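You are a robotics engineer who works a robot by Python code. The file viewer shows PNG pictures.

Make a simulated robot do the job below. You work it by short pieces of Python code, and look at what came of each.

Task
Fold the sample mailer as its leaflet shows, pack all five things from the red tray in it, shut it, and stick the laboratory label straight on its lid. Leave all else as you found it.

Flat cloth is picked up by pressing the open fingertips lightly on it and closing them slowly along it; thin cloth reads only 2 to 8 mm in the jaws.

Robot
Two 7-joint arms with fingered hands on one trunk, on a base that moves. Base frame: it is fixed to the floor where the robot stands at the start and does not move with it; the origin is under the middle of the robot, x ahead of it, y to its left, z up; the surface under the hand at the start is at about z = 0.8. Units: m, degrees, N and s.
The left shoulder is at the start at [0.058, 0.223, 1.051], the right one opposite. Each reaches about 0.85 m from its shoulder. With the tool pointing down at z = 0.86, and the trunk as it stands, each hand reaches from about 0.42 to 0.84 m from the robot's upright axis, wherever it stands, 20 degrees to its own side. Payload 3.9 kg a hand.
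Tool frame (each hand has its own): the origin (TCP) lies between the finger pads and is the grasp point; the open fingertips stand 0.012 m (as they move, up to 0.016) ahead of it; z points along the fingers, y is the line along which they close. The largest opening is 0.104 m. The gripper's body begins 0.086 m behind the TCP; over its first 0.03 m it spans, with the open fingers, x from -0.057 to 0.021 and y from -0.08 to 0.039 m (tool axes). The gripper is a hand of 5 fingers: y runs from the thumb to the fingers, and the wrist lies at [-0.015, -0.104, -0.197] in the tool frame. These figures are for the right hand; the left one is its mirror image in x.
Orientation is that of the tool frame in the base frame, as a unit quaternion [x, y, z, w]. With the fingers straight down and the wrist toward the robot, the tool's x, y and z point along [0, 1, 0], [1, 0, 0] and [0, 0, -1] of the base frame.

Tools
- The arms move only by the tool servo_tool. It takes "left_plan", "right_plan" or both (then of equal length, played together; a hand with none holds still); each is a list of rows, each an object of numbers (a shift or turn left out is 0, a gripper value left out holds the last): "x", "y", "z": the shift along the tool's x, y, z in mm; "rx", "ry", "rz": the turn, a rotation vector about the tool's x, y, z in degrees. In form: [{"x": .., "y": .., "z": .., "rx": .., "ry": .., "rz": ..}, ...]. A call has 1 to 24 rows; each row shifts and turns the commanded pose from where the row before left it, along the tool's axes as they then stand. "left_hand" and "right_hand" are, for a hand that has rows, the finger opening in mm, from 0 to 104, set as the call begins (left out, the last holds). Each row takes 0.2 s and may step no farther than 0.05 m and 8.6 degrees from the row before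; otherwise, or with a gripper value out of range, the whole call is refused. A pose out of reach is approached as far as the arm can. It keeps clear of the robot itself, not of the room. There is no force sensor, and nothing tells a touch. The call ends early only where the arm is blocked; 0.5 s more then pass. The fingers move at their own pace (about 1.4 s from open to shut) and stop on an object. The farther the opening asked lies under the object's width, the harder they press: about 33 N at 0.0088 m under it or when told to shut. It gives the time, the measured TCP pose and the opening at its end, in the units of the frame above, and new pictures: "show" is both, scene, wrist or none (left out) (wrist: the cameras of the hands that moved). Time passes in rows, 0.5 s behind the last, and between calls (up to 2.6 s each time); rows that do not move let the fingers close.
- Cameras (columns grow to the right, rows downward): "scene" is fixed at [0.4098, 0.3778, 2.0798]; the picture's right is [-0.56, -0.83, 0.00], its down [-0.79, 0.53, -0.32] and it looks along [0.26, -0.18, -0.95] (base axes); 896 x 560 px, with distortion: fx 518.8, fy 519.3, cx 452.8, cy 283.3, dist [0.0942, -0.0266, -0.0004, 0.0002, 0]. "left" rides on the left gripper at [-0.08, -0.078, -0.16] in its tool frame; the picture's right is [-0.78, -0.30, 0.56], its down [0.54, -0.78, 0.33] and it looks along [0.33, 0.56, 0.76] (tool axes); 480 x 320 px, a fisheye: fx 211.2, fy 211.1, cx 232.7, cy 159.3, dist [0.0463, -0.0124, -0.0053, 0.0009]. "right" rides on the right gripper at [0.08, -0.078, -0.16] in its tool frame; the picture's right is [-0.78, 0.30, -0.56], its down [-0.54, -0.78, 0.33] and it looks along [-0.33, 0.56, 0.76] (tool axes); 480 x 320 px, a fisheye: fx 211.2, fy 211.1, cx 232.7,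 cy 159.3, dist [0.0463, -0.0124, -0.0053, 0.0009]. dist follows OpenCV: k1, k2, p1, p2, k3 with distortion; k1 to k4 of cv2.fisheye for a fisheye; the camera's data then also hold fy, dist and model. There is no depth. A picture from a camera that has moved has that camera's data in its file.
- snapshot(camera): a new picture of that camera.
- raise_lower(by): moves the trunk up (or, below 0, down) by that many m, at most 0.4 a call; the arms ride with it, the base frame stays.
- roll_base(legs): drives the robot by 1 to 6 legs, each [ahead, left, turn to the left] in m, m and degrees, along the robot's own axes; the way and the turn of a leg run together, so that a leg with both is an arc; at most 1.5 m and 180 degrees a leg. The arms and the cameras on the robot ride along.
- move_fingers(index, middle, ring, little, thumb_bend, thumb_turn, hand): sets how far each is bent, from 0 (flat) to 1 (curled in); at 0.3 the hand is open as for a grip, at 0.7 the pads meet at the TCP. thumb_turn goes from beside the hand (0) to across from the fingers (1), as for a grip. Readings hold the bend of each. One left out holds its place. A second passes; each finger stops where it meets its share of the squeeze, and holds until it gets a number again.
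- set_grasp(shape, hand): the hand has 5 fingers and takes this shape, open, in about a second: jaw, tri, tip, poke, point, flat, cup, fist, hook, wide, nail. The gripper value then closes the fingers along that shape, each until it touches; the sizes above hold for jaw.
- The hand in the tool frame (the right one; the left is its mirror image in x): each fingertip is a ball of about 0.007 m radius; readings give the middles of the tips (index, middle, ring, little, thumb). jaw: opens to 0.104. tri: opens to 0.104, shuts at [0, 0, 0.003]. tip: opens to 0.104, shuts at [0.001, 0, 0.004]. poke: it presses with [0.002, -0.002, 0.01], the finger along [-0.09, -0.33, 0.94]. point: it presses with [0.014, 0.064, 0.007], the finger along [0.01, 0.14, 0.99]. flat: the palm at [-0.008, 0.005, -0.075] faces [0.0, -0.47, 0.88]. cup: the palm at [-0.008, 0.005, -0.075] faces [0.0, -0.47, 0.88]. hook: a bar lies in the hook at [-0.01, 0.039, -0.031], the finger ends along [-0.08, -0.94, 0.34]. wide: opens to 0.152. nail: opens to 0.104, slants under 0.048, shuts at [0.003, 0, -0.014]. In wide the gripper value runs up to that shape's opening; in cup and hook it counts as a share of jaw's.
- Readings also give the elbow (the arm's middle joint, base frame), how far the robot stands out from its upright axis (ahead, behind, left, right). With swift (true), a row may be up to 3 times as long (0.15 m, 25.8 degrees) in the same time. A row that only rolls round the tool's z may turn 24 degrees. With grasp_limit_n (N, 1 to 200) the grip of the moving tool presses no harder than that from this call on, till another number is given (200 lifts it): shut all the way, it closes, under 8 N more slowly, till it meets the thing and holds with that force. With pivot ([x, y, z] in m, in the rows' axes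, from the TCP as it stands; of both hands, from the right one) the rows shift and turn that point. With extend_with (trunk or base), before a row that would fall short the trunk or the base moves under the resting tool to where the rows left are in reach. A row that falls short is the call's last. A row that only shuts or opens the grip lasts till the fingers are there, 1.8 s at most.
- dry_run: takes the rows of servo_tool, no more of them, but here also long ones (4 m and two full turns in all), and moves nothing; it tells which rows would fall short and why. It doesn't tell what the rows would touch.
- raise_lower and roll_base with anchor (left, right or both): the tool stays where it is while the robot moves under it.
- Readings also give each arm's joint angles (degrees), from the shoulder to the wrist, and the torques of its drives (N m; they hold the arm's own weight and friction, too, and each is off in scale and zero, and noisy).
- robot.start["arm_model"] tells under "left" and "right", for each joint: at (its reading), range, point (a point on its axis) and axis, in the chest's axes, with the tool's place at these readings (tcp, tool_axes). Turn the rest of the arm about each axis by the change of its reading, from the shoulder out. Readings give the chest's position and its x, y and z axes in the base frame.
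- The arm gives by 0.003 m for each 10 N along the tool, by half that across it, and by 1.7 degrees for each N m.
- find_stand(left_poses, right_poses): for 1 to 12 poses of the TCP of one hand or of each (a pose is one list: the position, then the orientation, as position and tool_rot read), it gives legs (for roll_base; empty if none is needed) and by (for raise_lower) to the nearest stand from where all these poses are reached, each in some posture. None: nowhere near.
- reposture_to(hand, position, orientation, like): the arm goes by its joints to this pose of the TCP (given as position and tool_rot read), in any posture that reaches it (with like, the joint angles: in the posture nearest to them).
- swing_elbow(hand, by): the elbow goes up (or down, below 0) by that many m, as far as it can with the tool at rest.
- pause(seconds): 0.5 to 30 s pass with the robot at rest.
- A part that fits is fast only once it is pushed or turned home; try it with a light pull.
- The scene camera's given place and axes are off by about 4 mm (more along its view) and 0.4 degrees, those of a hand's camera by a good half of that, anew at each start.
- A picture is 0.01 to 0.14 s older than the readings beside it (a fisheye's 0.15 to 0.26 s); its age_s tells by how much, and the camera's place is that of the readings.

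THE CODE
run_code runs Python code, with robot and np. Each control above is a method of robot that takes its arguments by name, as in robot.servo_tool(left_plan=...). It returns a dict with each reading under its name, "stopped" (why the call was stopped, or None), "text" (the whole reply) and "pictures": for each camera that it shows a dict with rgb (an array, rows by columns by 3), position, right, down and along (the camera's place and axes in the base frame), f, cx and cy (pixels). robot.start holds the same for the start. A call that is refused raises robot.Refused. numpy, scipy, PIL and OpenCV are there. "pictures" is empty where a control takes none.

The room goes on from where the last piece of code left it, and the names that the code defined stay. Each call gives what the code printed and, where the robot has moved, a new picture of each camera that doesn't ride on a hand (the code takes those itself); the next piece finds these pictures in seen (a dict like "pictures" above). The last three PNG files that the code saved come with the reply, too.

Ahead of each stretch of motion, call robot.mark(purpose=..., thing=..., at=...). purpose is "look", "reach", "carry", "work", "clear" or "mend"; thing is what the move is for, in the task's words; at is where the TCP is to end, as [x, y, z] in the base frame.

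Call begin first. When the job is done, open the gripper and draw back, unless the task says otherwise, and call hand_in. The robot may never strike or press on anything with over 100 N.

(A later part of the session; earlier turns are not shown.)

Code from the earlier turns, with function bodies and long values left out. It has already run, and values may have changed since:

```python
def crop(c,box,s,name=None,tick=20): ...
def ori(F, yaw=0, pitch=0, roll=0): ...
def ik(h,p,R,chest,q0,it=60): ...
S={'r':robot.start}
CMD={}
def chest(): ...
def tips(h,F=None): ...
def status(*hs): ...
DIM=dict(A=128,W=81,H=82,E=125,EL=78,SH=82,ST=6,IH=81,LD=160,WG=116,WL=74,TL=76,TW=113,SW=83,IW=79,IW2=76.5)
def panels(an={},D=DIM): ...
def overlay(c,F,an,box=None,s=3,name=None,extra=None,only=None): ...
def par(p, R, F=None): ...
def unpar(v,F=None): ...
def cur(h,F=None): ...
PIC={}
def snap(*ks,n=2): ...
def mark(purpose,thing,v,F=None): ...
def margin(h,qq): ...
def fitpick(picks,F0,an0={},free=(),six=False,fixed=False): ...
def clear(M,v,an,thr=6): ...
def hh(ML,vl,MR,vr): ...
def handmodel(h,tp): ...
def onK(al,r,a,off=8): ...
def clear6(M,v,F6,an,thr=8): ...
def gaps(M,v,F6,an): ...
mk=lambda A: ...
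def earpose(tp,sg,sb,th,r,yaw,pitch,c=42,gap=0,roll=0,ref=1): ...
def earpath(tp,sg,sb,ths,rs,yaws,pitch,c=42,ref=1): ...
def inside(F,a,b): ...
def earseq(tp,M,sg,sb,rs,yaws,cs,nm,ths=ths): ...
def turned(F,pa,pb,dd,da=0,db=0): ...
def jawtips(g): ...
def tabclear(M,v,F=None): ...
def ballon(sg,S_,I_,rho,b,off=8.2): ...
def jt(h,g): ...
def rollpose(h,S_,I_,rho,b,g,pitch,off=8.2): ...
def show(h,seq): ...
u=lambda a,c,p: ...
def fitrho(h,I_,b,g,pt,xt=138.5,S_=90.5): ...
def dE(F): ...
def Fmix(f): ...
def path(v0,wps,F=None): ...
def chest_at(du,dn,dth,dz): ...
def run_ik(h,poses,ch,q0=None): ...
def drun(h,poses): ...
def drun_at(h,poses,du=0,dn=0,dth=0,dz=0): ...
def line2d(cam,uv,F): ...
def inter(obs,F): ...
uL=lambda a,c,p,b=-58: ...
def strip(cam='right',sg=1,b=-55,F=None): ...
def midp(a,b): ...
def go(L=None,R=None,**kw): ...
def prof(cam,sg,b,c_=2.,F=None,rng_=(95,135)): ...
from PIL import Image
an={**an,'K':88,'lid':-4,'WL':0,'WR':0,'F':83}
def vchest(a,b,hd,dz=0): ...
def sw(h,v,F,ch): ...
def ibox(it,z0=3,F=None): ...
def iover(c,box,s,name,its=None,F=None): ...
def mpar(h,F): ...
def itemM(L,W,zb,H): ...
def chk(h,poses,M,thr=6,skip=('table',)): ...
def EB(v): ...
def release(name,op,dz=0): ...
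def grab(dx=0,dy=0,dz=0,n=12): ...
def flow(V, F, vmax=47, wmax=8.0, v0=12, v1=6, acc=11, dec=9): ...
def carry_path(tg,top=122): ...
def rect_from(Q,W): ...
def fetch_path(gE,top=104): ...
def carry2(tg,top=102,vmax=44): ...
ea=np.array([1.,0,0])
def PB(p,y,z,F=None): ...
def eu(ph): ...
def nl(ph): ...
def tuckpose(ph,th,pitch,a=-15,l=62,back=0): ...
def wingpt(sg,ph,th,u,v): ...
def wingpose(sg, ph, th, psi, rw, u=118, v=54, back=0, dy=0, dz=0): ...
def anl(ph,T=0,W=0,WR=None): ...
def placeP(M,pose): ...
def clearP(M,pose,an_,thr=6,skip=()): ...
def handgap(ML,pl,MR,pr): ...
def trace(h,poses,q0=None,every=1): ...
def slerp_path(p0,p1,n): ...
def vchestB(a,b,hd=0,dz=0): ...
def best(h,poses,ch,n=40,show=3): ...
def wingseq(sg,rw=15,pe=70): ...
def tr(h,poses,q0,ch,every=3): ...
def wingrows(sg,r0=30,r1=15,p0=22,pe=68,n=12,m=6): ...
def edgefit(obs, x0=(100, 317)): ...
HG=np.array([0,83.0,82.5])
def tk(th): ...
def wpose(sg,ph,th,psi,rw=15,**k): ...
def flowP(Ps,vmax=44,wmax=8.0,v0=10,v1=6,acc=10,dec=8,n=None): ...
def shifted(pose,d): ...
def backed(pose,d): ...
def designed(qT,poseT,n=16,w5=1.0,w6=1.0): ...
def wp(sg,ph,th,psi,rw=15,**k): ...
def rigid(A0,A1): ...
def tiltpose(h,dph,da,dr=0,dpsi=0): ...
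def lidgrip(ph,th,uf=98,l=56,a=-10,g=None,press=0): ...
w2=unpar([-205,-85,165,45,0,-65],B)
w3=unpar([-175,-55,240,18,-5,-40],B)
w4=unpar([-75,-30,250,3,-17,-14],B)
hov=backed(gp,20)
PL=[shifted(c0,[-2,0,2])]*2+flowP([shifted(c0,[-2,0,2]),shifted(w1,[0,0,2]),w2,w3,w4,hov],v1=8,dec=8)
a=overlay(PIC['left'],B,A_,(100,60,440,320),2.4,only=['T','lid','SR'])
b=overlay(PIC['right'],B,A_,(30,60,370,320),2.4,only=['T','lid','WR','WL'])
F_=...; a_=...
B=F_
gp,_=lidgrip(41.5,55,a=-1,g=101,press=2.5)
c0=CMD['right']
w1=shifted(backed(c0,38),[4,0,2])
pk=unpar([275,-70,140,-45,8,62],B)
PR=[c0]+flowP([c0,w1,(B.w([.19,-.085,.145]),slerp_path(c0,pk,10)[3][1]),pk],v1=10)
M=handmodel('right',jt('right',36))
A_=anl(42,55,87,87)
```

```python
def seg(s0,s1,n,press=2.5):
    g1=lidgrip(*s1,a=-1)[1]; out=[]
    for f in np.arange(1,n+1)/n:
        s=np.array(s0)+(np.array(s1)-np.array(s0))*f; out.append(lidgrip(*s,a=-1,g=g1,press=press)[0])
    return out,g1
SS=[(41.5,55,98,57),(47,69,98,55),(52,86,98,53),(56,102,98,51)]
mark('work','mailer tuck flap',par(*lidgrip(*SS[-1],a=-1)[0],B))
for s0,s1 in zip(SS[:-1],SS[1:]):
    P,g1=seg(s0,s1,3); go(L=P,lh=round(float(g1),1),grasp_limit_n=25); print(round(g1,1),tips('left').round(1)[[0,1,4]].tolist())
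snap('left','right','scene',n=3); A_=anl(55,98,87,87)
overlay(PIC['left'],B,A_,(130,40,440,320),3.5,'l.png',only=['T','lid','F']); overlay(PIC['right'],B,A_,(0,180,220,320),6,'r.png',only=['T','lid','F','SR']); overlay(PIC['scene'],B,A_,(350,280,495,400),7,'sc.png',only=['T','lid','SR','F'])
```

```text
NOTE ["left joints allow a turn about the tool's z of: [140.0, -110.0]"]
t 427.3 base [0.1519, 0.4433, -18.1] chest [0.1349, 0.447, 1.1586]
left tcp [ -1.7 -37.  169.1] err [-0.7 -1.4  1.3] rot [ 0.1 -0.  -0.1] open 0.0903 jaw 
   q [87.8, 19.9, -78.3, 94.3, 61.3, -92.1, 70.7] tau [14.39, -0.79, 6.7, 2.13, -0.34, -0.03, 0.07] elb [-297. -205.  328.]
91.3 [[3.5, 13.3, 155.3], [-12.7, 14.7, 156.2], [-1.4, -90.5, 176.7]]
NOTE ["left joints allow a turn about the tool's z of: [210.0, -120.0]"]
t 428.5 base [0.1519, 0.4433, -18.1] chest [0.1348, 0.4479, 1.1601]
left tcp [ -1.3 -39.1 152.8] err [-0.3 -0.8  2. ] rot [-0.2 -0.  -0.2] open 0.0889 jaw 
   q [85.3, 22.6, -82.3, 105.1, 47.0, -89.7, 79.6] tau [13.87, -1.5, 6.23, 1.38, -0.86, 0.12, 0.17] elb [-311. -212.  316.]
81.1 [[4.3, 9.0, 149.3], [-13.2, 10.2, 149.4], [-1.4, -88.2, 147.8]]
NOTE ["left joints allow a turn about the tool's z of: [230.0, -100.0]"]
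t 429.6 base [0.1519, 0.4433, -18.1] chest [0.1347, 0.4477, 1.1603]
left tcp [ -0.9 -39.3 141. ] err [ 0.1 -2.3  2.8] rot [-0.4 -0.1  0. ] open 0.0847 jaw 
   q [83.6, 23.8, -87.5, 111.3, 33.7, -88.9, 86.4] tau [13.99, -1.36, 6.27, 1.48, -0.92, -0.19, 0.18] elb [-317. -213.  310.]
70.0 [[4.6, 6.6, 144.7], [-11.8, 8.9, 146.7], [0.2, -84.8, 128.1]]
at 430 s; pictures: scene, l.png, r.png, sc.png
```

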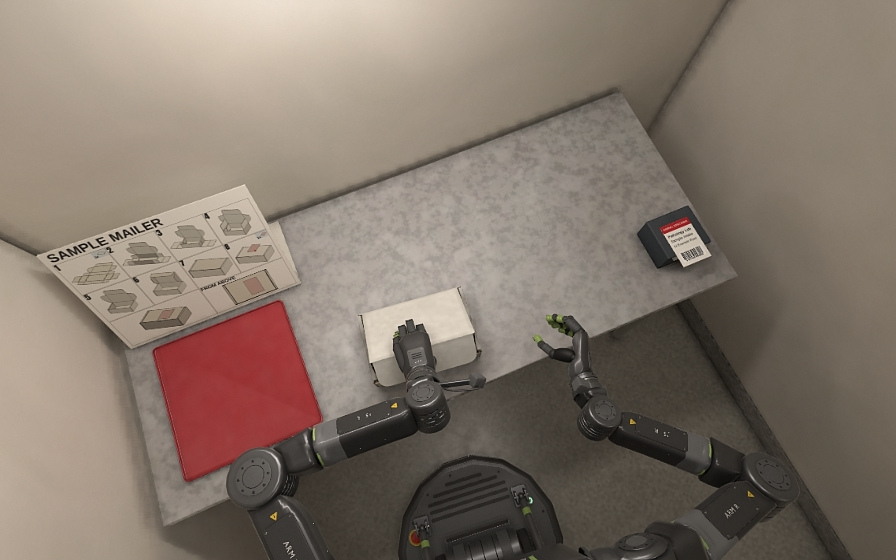

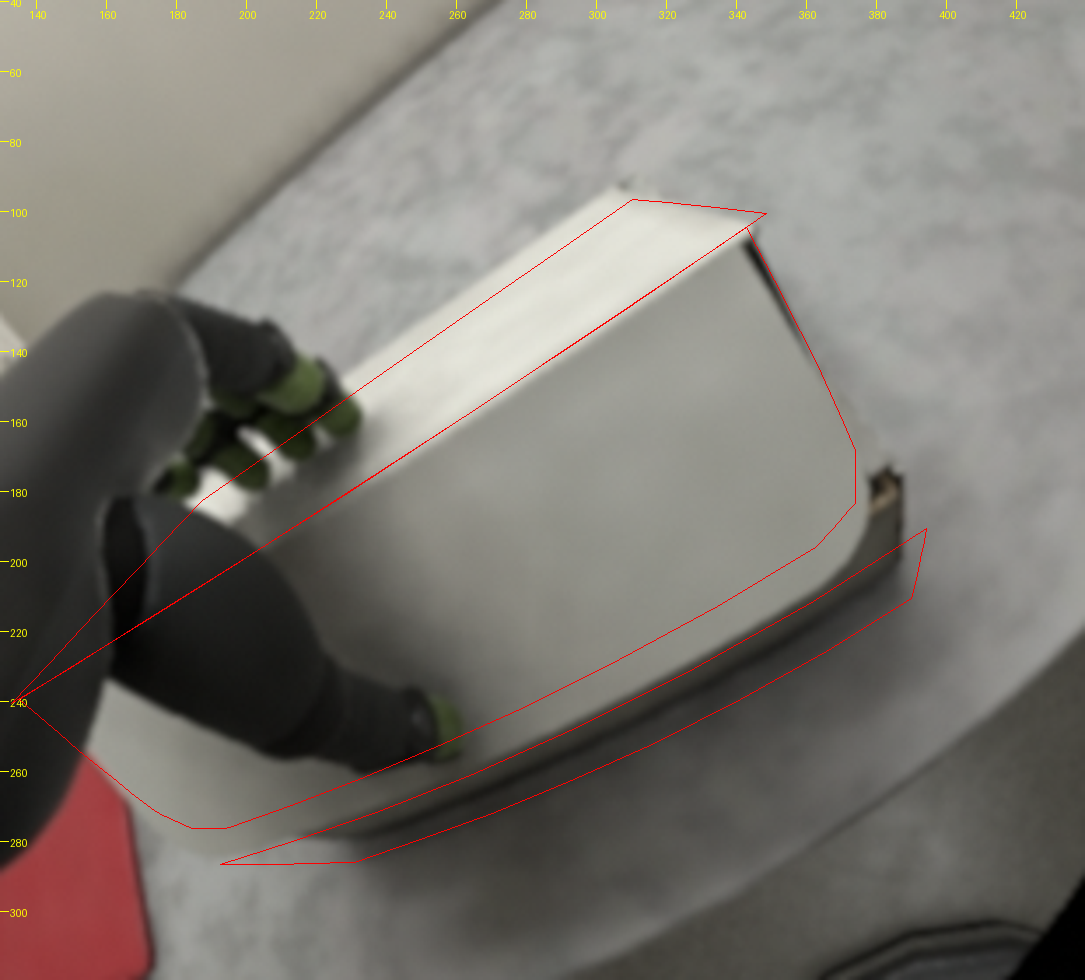

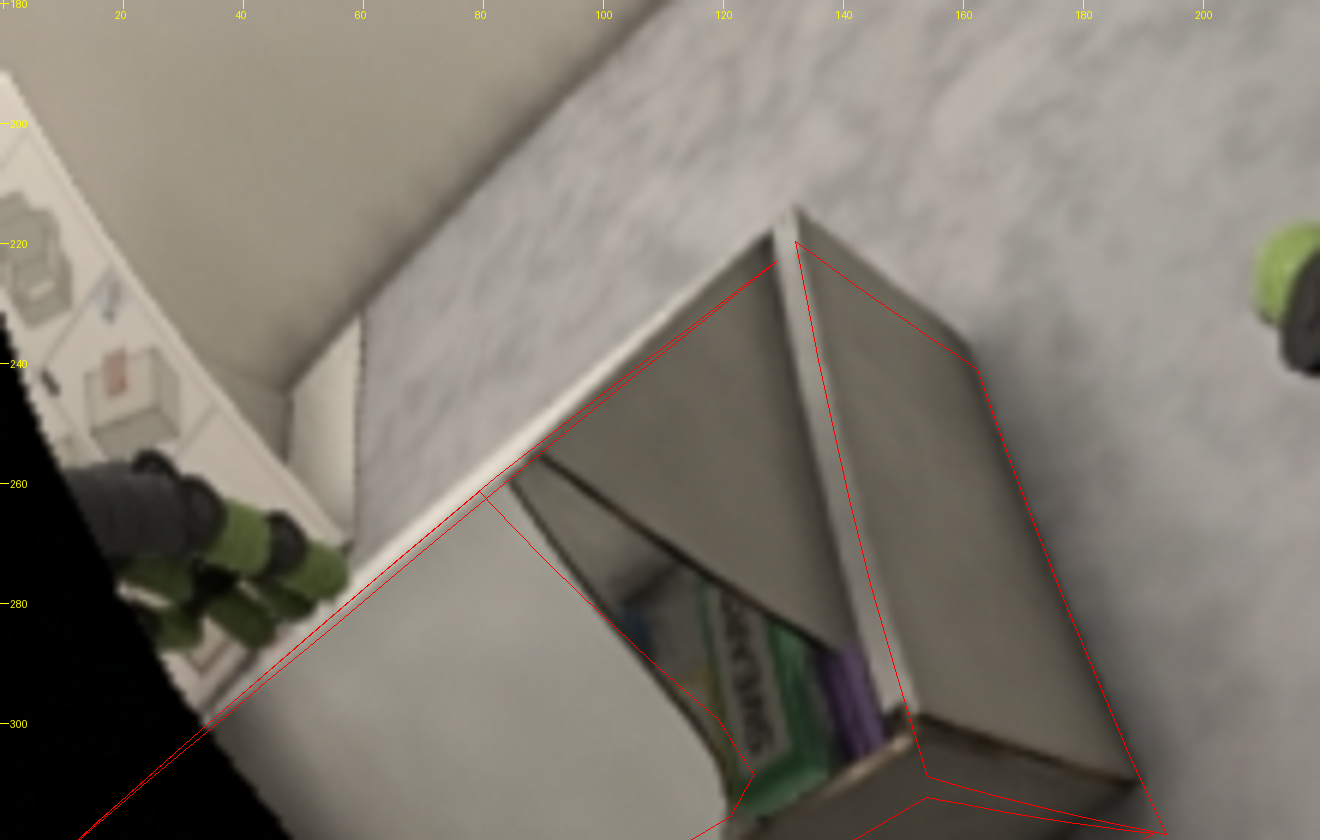

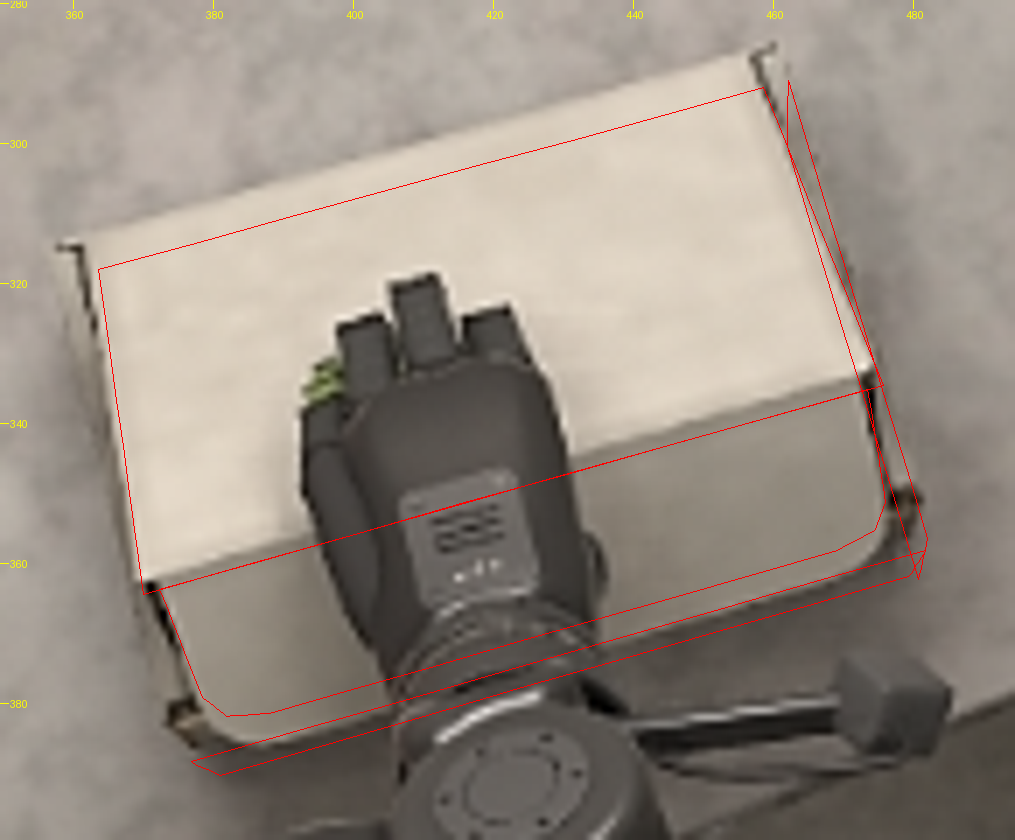

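```python
F_,a_=fitpick([('scene','lid',0,(361,313.3)),('scene','lid',3,(457,287)),('scene','lid',2,(473.7,331.3)),('scene','lid',1,(369,362.8)),('scene','F',2,(374.8,383.5)),('left','lid',3,(304,92.5)),('left','lid',2,(345.5,103.5)),('right','lid',2,(83.5,256.5)),('right','base',1,(189,309.5)),('right','base',2,(160.5,236.5)),('left','F',1,(386,178)),('right','F',1,(151,302))],B,anl(56,85,87,87),free=('lid','F'))
print(a_['lid']+a_['K']-90); B=F_
print('tip',edgefit([(PIC['scene'],(395,384.3)),(PIC['scene'],(460,365.3)),(PIC['left'],(300,241.5)),(PIC['left'],(345,216.5))],(-100,100)), panels(a_)['lid'][1])
print(tips('left').round(1))
for T in (82,): 
    A_={**a_,'T':T}; overlay(PIC['right'],B,A_,(0,180,220,320),6,'r.png',only=['T','lid','F','SR','WR']); overlay(PIC['left'],B,A_,(130,40,440,320),3.5,'l.png',only=['T','lid','F'])
```

```text
pose [-1.1 13.4  0.6  0.   0.   0. ] deg -17.8 {'lid': 60.0, 'F': 86.1} res [0.7 0.9 0.4 0.8 0.8 0.6 1.6 5.5 0.8 0.9 0.6 0. ]
58.647080970765785
tip (array([-107.6,  116.2]), array([-0.2,  0.2,  0.2, -0.2])) [-118.      -53.6576  164.2251]
[[  5.6  -6.9 144.7]
 [-10.7  -4.4 146.7]
 [-26.6  -8.2 149.4]
 [-42.7  -9.5 162.2]
 [  0.3 -98.2 128.1]]
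at 430 s; pictures: r.png, l.png
```

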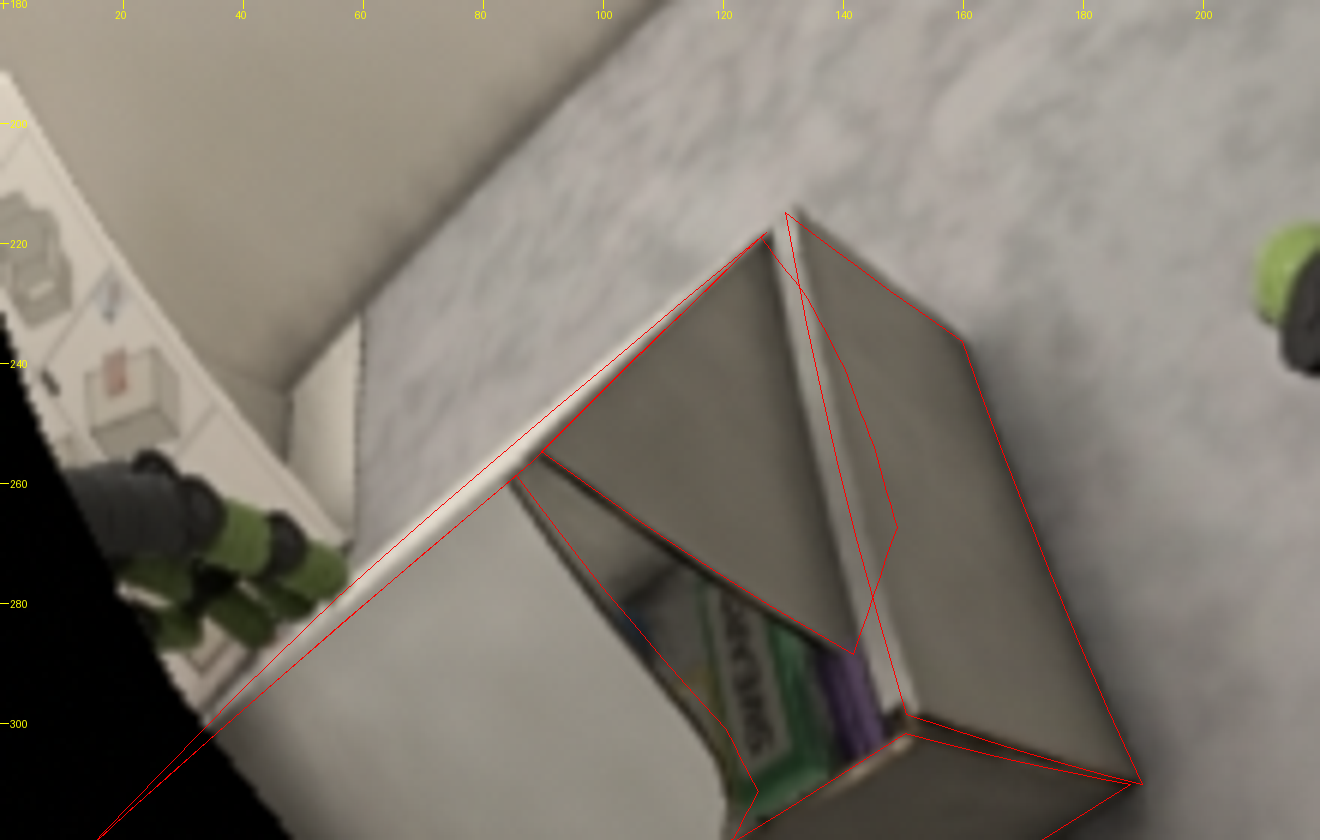

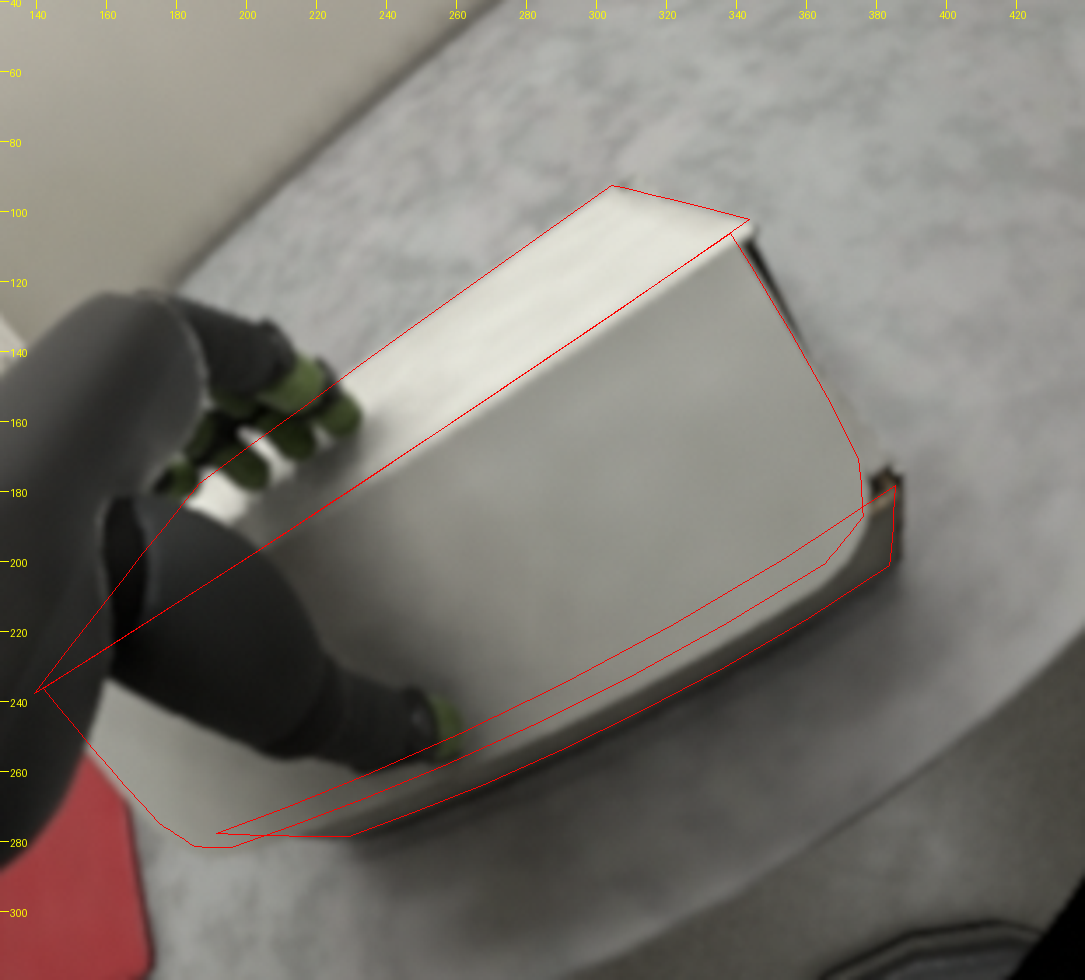

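```python
print(an, DIM, HG)
status()
```

```text
{'F': 86, 'K': 88.6, 'KL': 90, 'lid': -4, 'FL': 90, 'KR': 90, 'FR': 90, 'SR': np.float64(90.79277350701034), 'IR': 180, 'SL': 90, 'IL': 180, 'WL': 0, 'WR': 0} {'A': 128, 'W': 81, 'H': 82, 'E': 125, 'EL': 78, 'SH': 82, 'ST': 6, 'IH': 81, 'LD': 160, 'WG': 116, 'WL': 74, 'TL': 76, 'TW': 113, 'SW': 83, 'IW': 79, 'IW2': 76.5} [ 0.  83.  82.5]
t 429.6 base [0.1519, 0.4433, -18.1] chest [0.1347, 0.4477, 1.1603]
left tcp [ -0.4 -52.7 141. ] err [ 0.  -2.3  2.8] rot [-0.4 -0.1  0. ] open 0.0847 jaw 
   q [83.6, 23.8, -87.5, 111.3, 33.7, -88.9, 86.4] tau [13.99, -1.36, 6.27, 1.48, -0.92, -0.19, 0.18] elb [-319. -223.  310.]
right tcp [276.  -87.  140.2] err [ 0.8 -0.5  0.2] rot [-0.1  0.3 -0.1] open 0.0357 jaw 
   q [14.2, 65.3, -35.8, 134.3, -10.0, -60.7, 146.1] tau [7.78, 7.59, 6.91, 3.16, -0.98, 0.17, 0.09] elb [ 533. -490.  214.]
at 430 s; pictures: none, as the robot has not moved
```

```python
snap('scene','left','right')
Image.fromarray(PIC['scene']['rgb']).resize((1344,840)).save('s.png')
crop(PIC['left'],(0,0,480,320),2,'l.png');crop(PIC['right'],(0,0,480,320),2,'r.png')
```

```text
at 430 s; pictures: s.png, l.png, r.png
```

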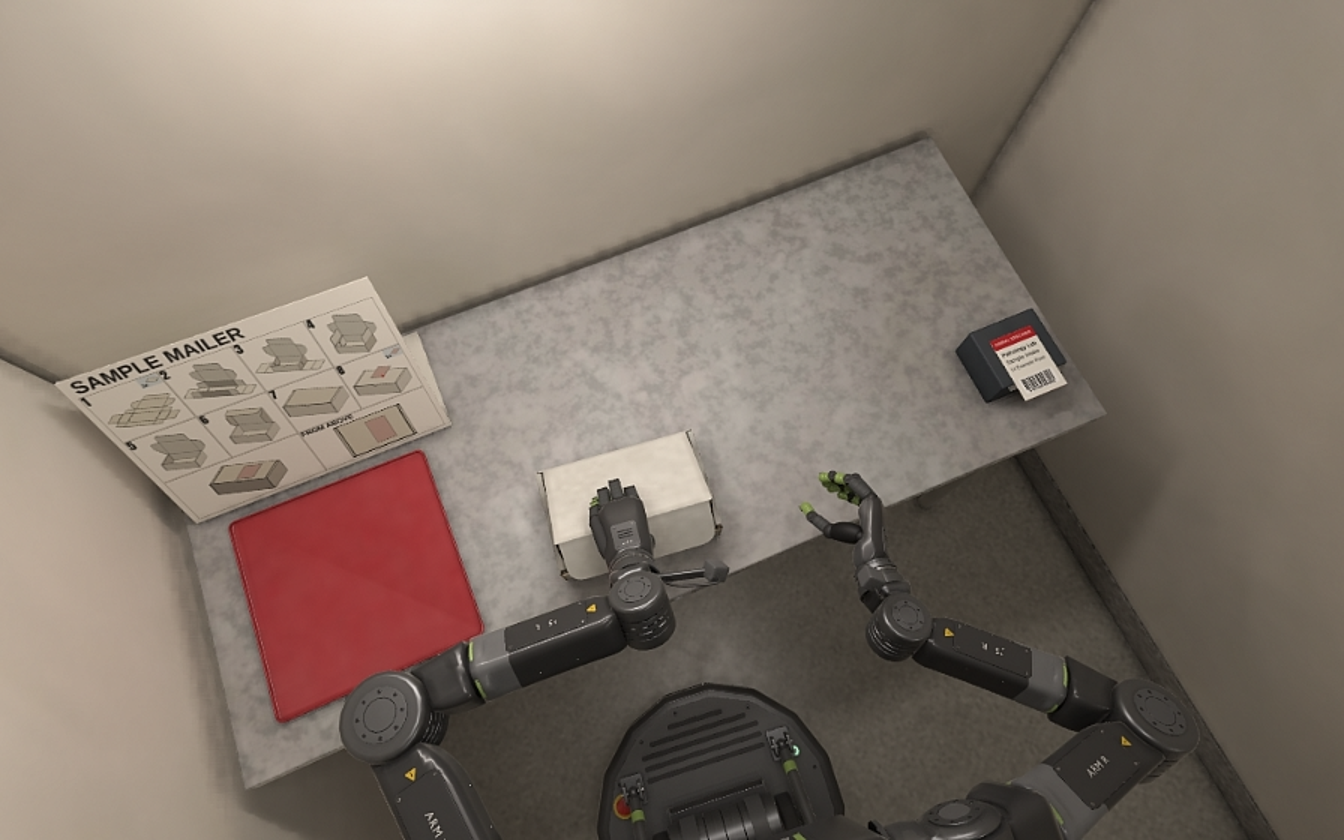

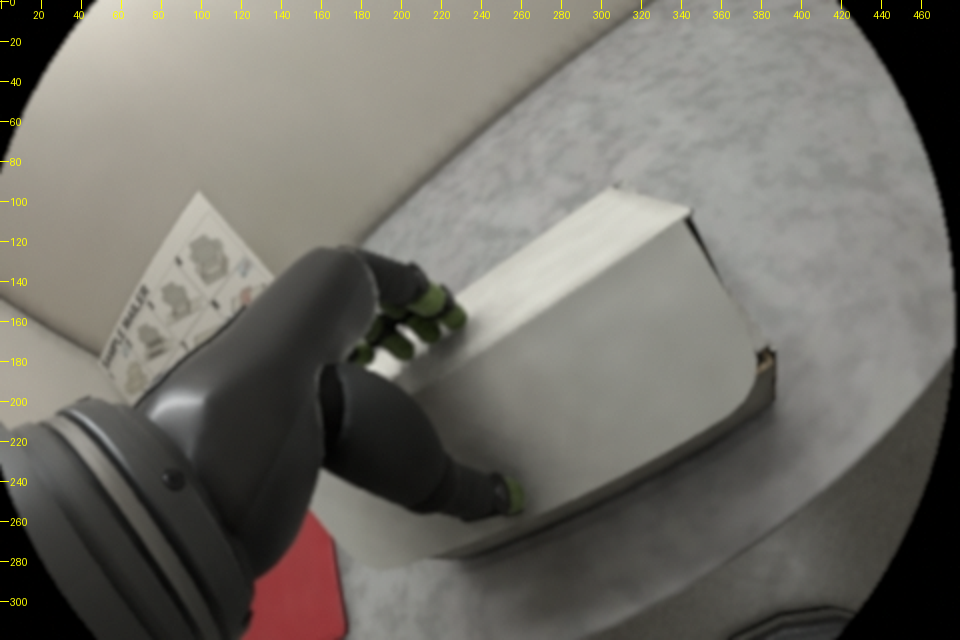

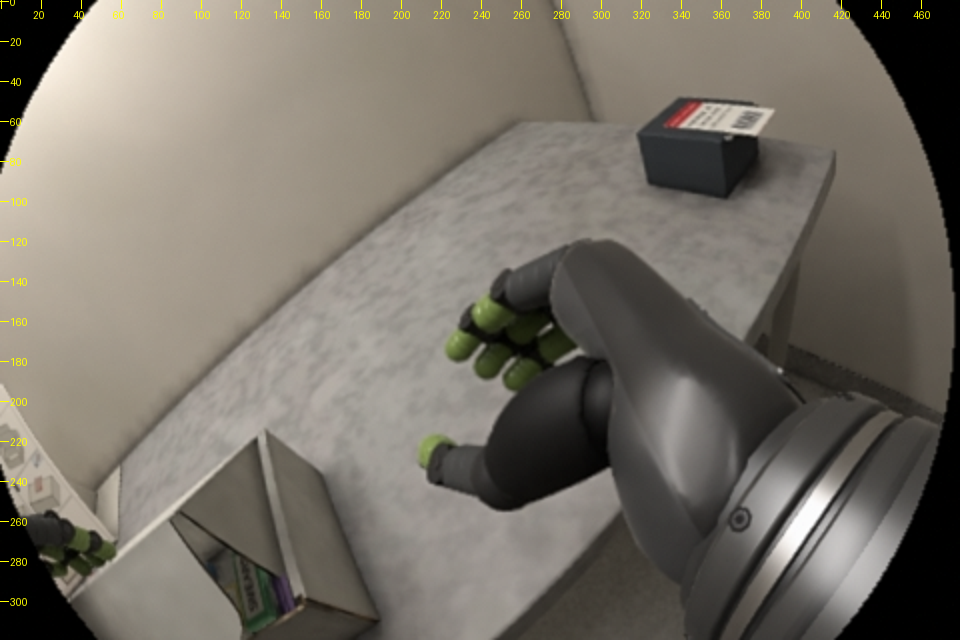

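```python
print(np.round(jt('right',0),1)); print(np.round(jt('right',10),1))
def holdpose(a,u,yaw,pitch,roll,ph=58,press=0,g=0):
    R=ori(B,yaw,pitch,roll); T=jt('right',g)
    P=HG+a*ea+u*eu(ph)+(8.3-press)*nl(ph)
    return B.w(P/1000)-R@T[0]/1000,R
ch=chest(); qR=np.array(S['r']['right_joint angles']); qL=np.array(S['r']['left_joint angles'])
MR0=handmodel('right',jt('right',0)); MLg=handmodel('left',jt('left',75))
print(MR0.keys())
pl_end=lidgrip(57,103,98,58,a=-1,press=2.5); print(par(*pl_end[0]).round(1),pl_end[1],cur('left').round(1))
pl_e2=lidgrip(67,102,98,56,a=-1,press=2.5); print(par(*pl_e2[0]).round(1),pl_e2[1])
for yaw,pitch,roll in [(30,10,0),(45,10,0),(60,10,0),(45,5,10),(30,5,20),(60,15,0),(70,15,0),(45,0,0)]:
    ps=holdpose(40,14,yaw,pitch,roll)
    V=[cur('right'),(230,-20,190,(yaw-45)/2,8,(62+roll)/2),par(*shifted(ps,(25,0,60))),par(*ps)]
    P=flow(V,B); qq=qR; mm=99; em=0
    for p in P:
        qq,e,el,wr=ik('right',*p,ch,qq); mm=min(mm,margin('right',qq)); em=max(em,e)
    T=B.l(ps[0]+jt('right',0)/1000@ps[1].T)*1000-HG
    print((yaw,pitch,roll),par(*ps)[:3].round(),qq.round(),'m',round(mm),'e',round(em*1000,1),'gap',handgap(MLg,CMD['left'],MR0,ps),handgap(MLg,pl_end[0],MR0,ps),clearP(MR0,ps,anl(57,100,90),12),'tips u',(T@eu(58)).round(),'n',(T@nl(58)).round(1))
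```

```text
[[  6.    7.    4. ]
 [-11.    7.    4. ]
 [-28.    8.    0. ]
 [-43.    8.  -12. ]
 [  0.   -8.    2.5]]
[[  6.   12.    4. ]
 [-11.   12.    4. ]
 [-28.   13.    0. ]
 [-43.   13.  -12.7]
 [  0.  -13.    2.5]]
dict_keys(['wrist', 'palm', 'cam', 'f0', 'f1', 'f2', 'f3', 'th'])
[ -1.  -38.2 132.7   0.   16.1   0. ] 71.43627756399655 [ -0.4 -50.5 138.2  -0.6  10.7   0. ]
[ -1.  -45.3 112.1   0.   24.5   0. ] 71.02107069397859
(30, 10, 0) [ 49.  72. 100.] [ 71.  23. -70.  79.  49. -53.  26.] m 10 e 0.1 gap -6 -1 [('f0', 'K', 8), ('f0', 'lid', -1), ('f1', 'K', 6), ('f1', 'lid', 4), ('th', 'lid', -8)] tips u [14.  7.  2.  3. 22.] n [ 8.3 12.8 20.9 34.   2. ]
(45, 10, 0) [ 50.  74. 100.] [ 72.  23. -68.  71.  69. -49.  -2.] m 10 e 0.1 gap 29 32 [('f0', 'K', 8), ('f0', 'lid', -1), ('f1', 'K', 6), ('f1', 'lid', 6), ('th', 'K', 10), ('th', 'lid', -6)] tips u [14.  4. -4. -6. 19.] n [ 8.3 14.7 24.6 39.5  4. ]
(60, 10, 0) [ 50.  77. 100.] [ 72.  19. -64.  60.  86. -54. -32.] m 10 e 0.2 gap 62 55 [('f0', 'K', 8), ('f0', 'lid', -1), ('f1', 'K', 7), ('f1', 'lid', 7), ('th', 'K', 7), ('th', 'lid', -4)] tips u [ 14.   2.  -9. -13.  15.] n [ 8.3 16.1 27.5 43.8  6.1]
(45, 5, 10) [50. 75. 99.] [ 74.  19. -66.  60.  83. -55. -10.] m 10 e 0.2 gap 55 58 [('f0', 'K', 8), ('f0', 'lid', -1), ('f1', 'K', 4), ('f1', 'lid', 3), ('th', 'K', 10), ('th', 'lid', -6)] tips u [ 14.   2.  -8. -13.  19.] n [ 8.3 12.1 19.7 33.4  4.2]
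(30, 5, 20) [50. 73. 98.] [ 72.  22. -67.  66.  78. -50.  12.] m 10 e 0.2 gap 59 60 [('f0', 'K', 8), ('f0', 'lid', -1), ('f1', 'K', 0), ('f1', 'lid', -1), ('f2', 'K', 3), ('f2', 'lid', 3), ('th', 'lid', -8)] tips u [14.  4. -5. -8. 22.] n [ 8.3  7.6 10.8 20.3  1.3]
(60, 15, 0) [50. 77. 99.] [ 69.  21. -62.  63.  88. -50. -34.] m 10 e 0.2 gap 62 55 [('f0', 'K', 8), ('f0', 'lid', -1), ('f1', 'K', 7), ('f1', 'lid', 7), ('th', 'K', 6), ('th', 'lid', -5)] tips u [ 14.   2.  -9. -12.  15.] n [ 8.3 16.1 27.4 43.3  5. ]
(70, 15, 0) [49. 78. 99.] [ 71.  17. -59.  52.  97. -58. -53.] m 10 e 0.2 gap 64 56 [('f0', 'K', 8), ('f0', 'lid', -1), ('f1', 'K', 8), ('f1', 'lid', 8), ('th', 'K', 4), ('th', 'lid', -3)] tips u [ 14.   0. -11. -16.  12.] n [ 8.3 16.8 28.7 45.5  6.5]
(45, 0, 0) [ 49.  75. 101.] [ 76.  17. -70.  63.  72. -59.  -4.] m 10 e 0.1 gap 26 30 [('f0', 'K', 8), ('f0', 'lid', -1), ('f1', 'K', 6), ('f1', 'lid', 6), ('th', 'K', 12), ('th', 'lid', -4)] tips u [14.  4. -5. -8. 20.] n [ 8.3 14.7 24.8 40.6  6.2]
at 430 s; pictures: none, as the robot has not moved
```

```python
ps0=holdpose(36,14,60,5,0,ph=58.3)
T=B.l(ps0[0]+jt('right',0)/1000@ps0[1].T)*1000-HG; print((T@eu(58.3)).round(),(T@nl(58.3)).round(1))
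ps=shifted(ps0,(0,-0.8,-3.4))
V=[cur('right'),(225,-10,150,-5,7,40),(135,65,150,42,5,10),par(*shifted(ps0,(8,7,24))),par(*ps)]
PR=flow(V,B,v1=4,dec=6); print(len(PR))
tr('right',PR,qR,ch,3)
for p in PR: print(par(*p).round(),handgap(MLg,CMD['left'],MR0,p),clearP(handmodel('right',jt('right',15)),p,anl(58.6,80,90),15))
drun('right',PR)
```

```text
[ 14.   1.  -9. -14.  16.] [ 8.3 16.  27.4 44.1  7.2]
22
  0 0 [ 16.  66. -36. 133.  -8. -58. 144.] dq 2 m 11 elb [ 533. -488.  219.]
  3 0 [ 30.  68. -42. 126.  14. -45. 124.] dq 11 m 18 elb [ 539. -463.  246.]
  6 0 [ 54.  64. -58. 111.  52. -37.  79.] dq 16 m 33 elb [ 528. -407.  267.]
  9 0 [ 68.  54. -65.  94.  78. -44.  38.] dq 12 m 50 elb [ 493. -342.  278.]
  12 0 [ 76.  41. -68.  78.  87. -54.   8.] dq 9 m 61 elb [ 440. -284.  287.]
  15 0 [ 80.  28. -69.  65.  90. -59. -16.] dq 7 m 51 elb [ 377. -243.  296.]
  18 0 [ 79.  17. -70.  55.  90. -58. -31.] dq 3 m 40 elb [ 321. -224.  291.]
  21 0 [ 77.  17. -71.  57.  89. -55. -30.] dq 0 m 40 elb [ 320. -227.  275.]
  min margin 11
[274. -83. 141. -44.   8.  61.] 152 []
[270. -77. 142. -41.   8.  60.] 151 []
[265. -67. 143. -36.   8.  57.] 150 []
[258. -55. 145. -30.   8.  54.] 148 []
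[250. -42. 147. -23.   8.  50.] 146 []
[241. -30. 149. -16.   7.  46.] 143 []
[232. -18. 150.  -9.   7.  43.] 140 []
[222.  -6. 150.  -3.   7.  39.] 137 []
[212.   5. 150.   4.   7.  35.] 133 []
[201.  16. 150.  10.   6.  31.] 130 []
[190.  27. 150.  17.   6.  26.] 126 []
[179.  37. 150.  23.   6.  22.] 121 []
[166.  47. 150.  29.   5.  18.] 117 []
[152.  57. 150.  36.   5.  14.] 112 []
[134.  66. 150.  42.   5.  10.] 106 []
[113.  72. 148.  48.   5.   6.] 99 []
[ 92.  77. 143.  53.   5.   4.] 93 []
[ 73.  81. 137.  57.   5.   1.] 84 []
[ 54.  84. 126.  60.   5.   0.] 74 []
[ 48.  81. 111.  60.   5.   0.] 62 [('f0', 'lid', 14), ('th', 'lid', 7)]
[ 46.  78. 101.  60.   5.   0.] 55 [('f0', 'K', 8), ('f0', 'lid', 4), ('f1', 'K', 11), ('f1', 'lid', 11), ('th', 'K', 10), ('th', 'lid', -3)]
[45. 76. 97. 60.  5.  0.] 53 [('f0', 'K', 4), ('f0', 'lid', -1), ('f1', 'K', 7), ('f1', 'lid', 7), ('th', 'K', 9), ('th', 'lid', -8)]
['every row is in reach']
at 430 s; pictures: scene
```

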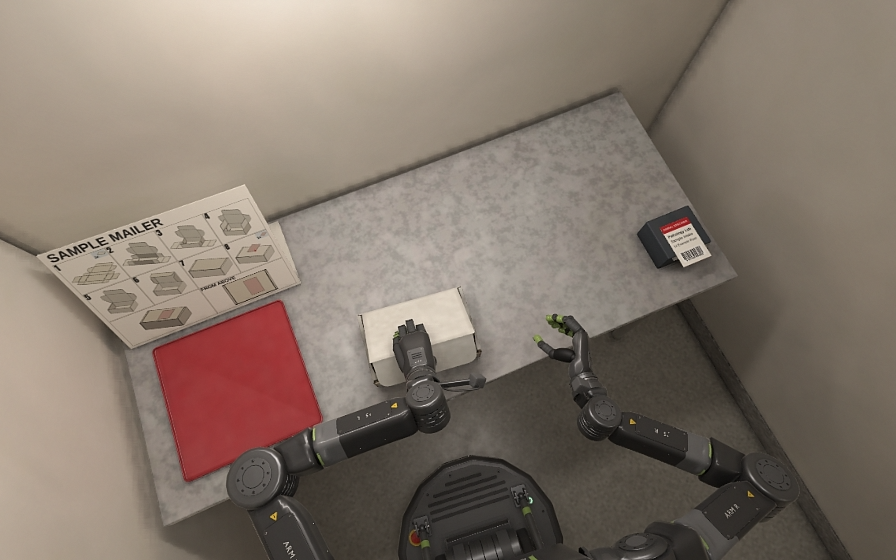

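```python
snap('right',n=4); LABR0=PIC['right']; snap('scene',n=4); LABS0=PIC['scene']
mark('reach','sample mailer (hold it at the lid hinge)',par(*ps),B)
go(R=PR,rh=0,grasp_limit_n=25)
status(); print(tips('right').round(1)); print(tips('left').round(1))
snap('scene','left','right')
overlay(PIC['scene'],B,anl(58.6,80,90),(330,260,520,410),5,'s.png',only=['lid','T','F','SR','SL'])
crop(PIC['left'],(0,0,480,320),2,'l.png');crop(PIC['right'],(0,0,480,320),2,'r.png')
```

```text
NOTE ["right joints allow a turn about the tool's z of: [130.0, -30.0]"]
t 434.6 base [0.152, 0.4433, -18.1] chest [0.1353, 0.449, 1.1603]
right tcp [ 45.1  76.9 101.7] err [-0.2  0.7  4.8] rot [-0.2 -0.2  0.1] open 0.0002 jaw 
   q [75.9, 17.5, -68.6, 58.0, 86.5, -56.2, -28.8] tau [16.83, -1.25, 5.28, 1.87, 0.39, -0.17, 0.07] elb [ 322. -227.  272.]
t 434.6 base [0.152, 0.4433, -18.1] chest [0.1353, 0.449, 1.1603]
left tcp [ -2.1 -52.  140.8] err [-1.7 -1.5  2.6] rot [-0.1  0.1 -0. ] open 0.0641 jaw 
   q [83.5, 23.7, -87.5, 111.2, 33.8, -88.9, 86.5] tau [13.88, -0.52, 6.65, 1.15, -1.0, -0.39, 0.08] elb [-321. -228.  310.]
right tcp [ 45.1  76.9 101.7] err [-0.2  0.7  4.8] rot [-0.2 -0.2  0.1] open 0.0002 jaw 
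   q [75.9, 17.5, -68.6, 58.0, 86.5, -56.2, -28.8] tau [16.83, -1.25, 5.28, 1.87, 0.39, -0.17, 0.07] elb [ 322. -227.  272.]
[[ 38.4  73.8  98.1]
 [ 48.4  87.9  99.8]
 [ 55.4 102.8 102.1]
 [ 62.9 116.4 114.2]
 [ 46.7  77.5 100.5]]
[[  4.2 -12.7 144.2]
 [-13.2 -14.3 143.3]
 [-28.8 -18.8 147.6]
 [-45.2 -18.5 159.5]
 [ -1.3 -93.5 128.7]]
at 435 s; pictures: scene, s.png, l.png, r.png
```

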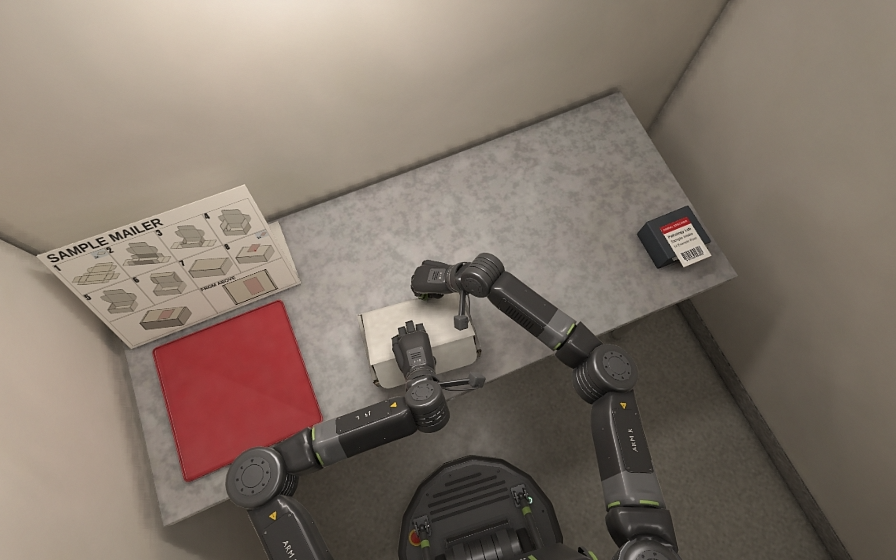

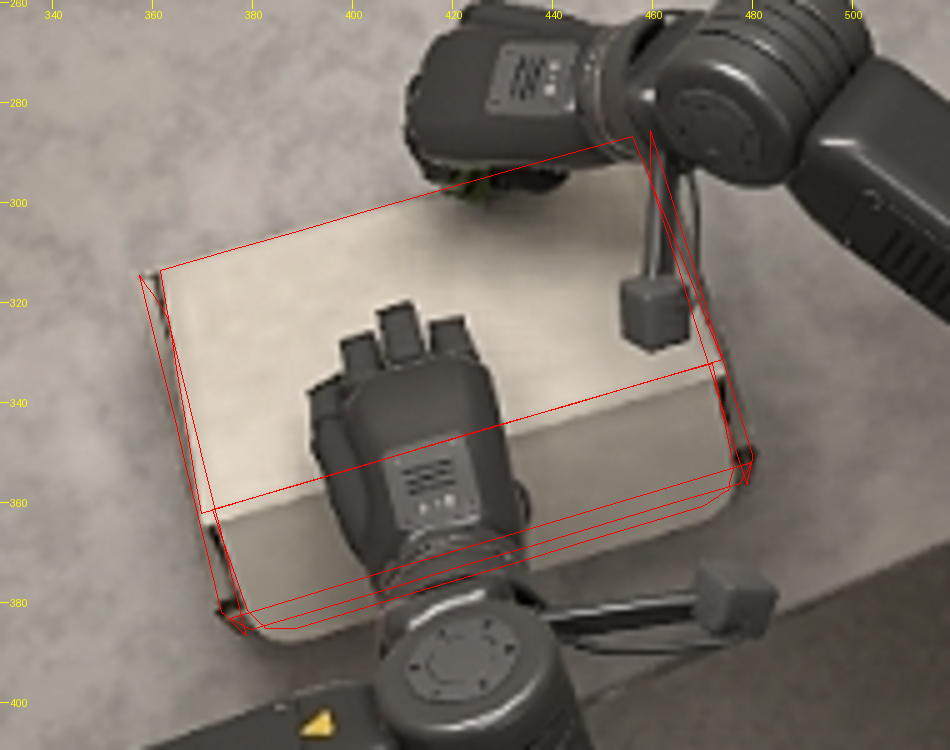

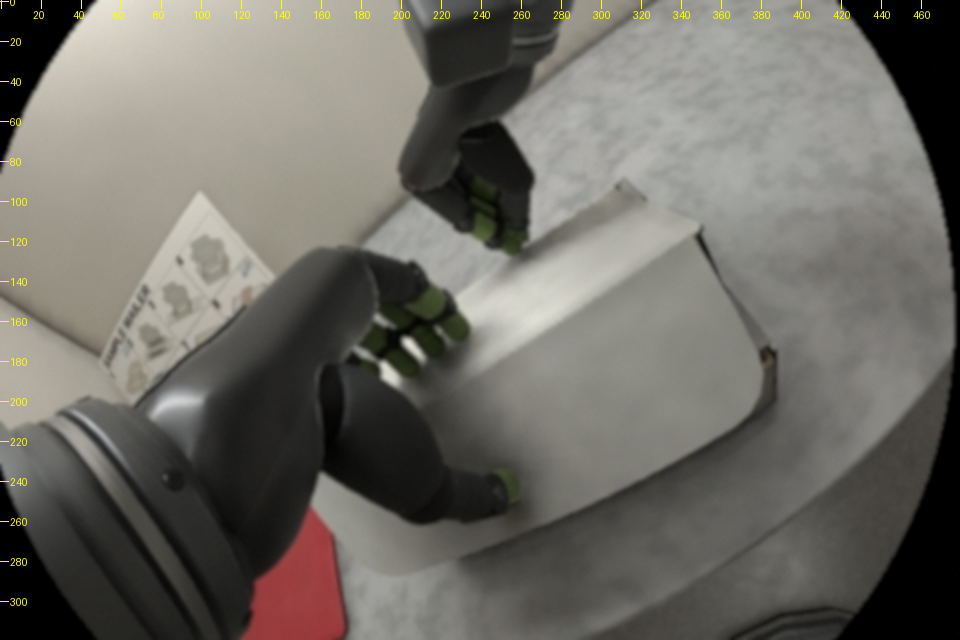

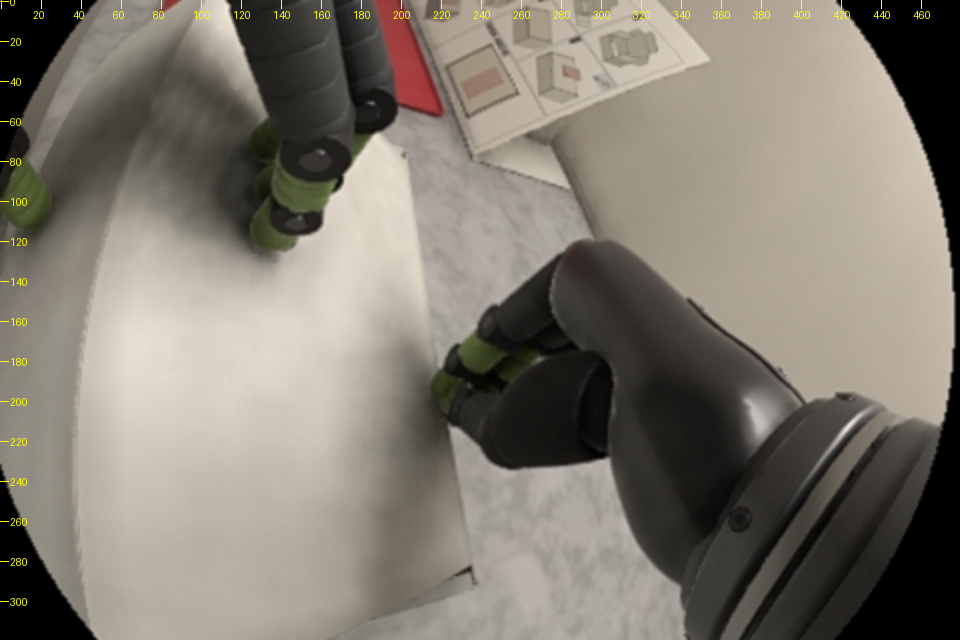

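```python
overlay(PIC['left'],B,anl(62,84,90),(160,70,420,310),4,'l.png',only=['lid','T','F'])
overlay(PIC['right'],B,anl(62,84,90),(0,0,260,320),3,'r.png',only=['lid','T','F'])
overlay(PIC['scene'],B,anl(62,84,90),(330,260,520,410),5,'s.png',only=['lid','T'])
```

```text
at 435 s; pictures: l.png, r.png, s.png
```

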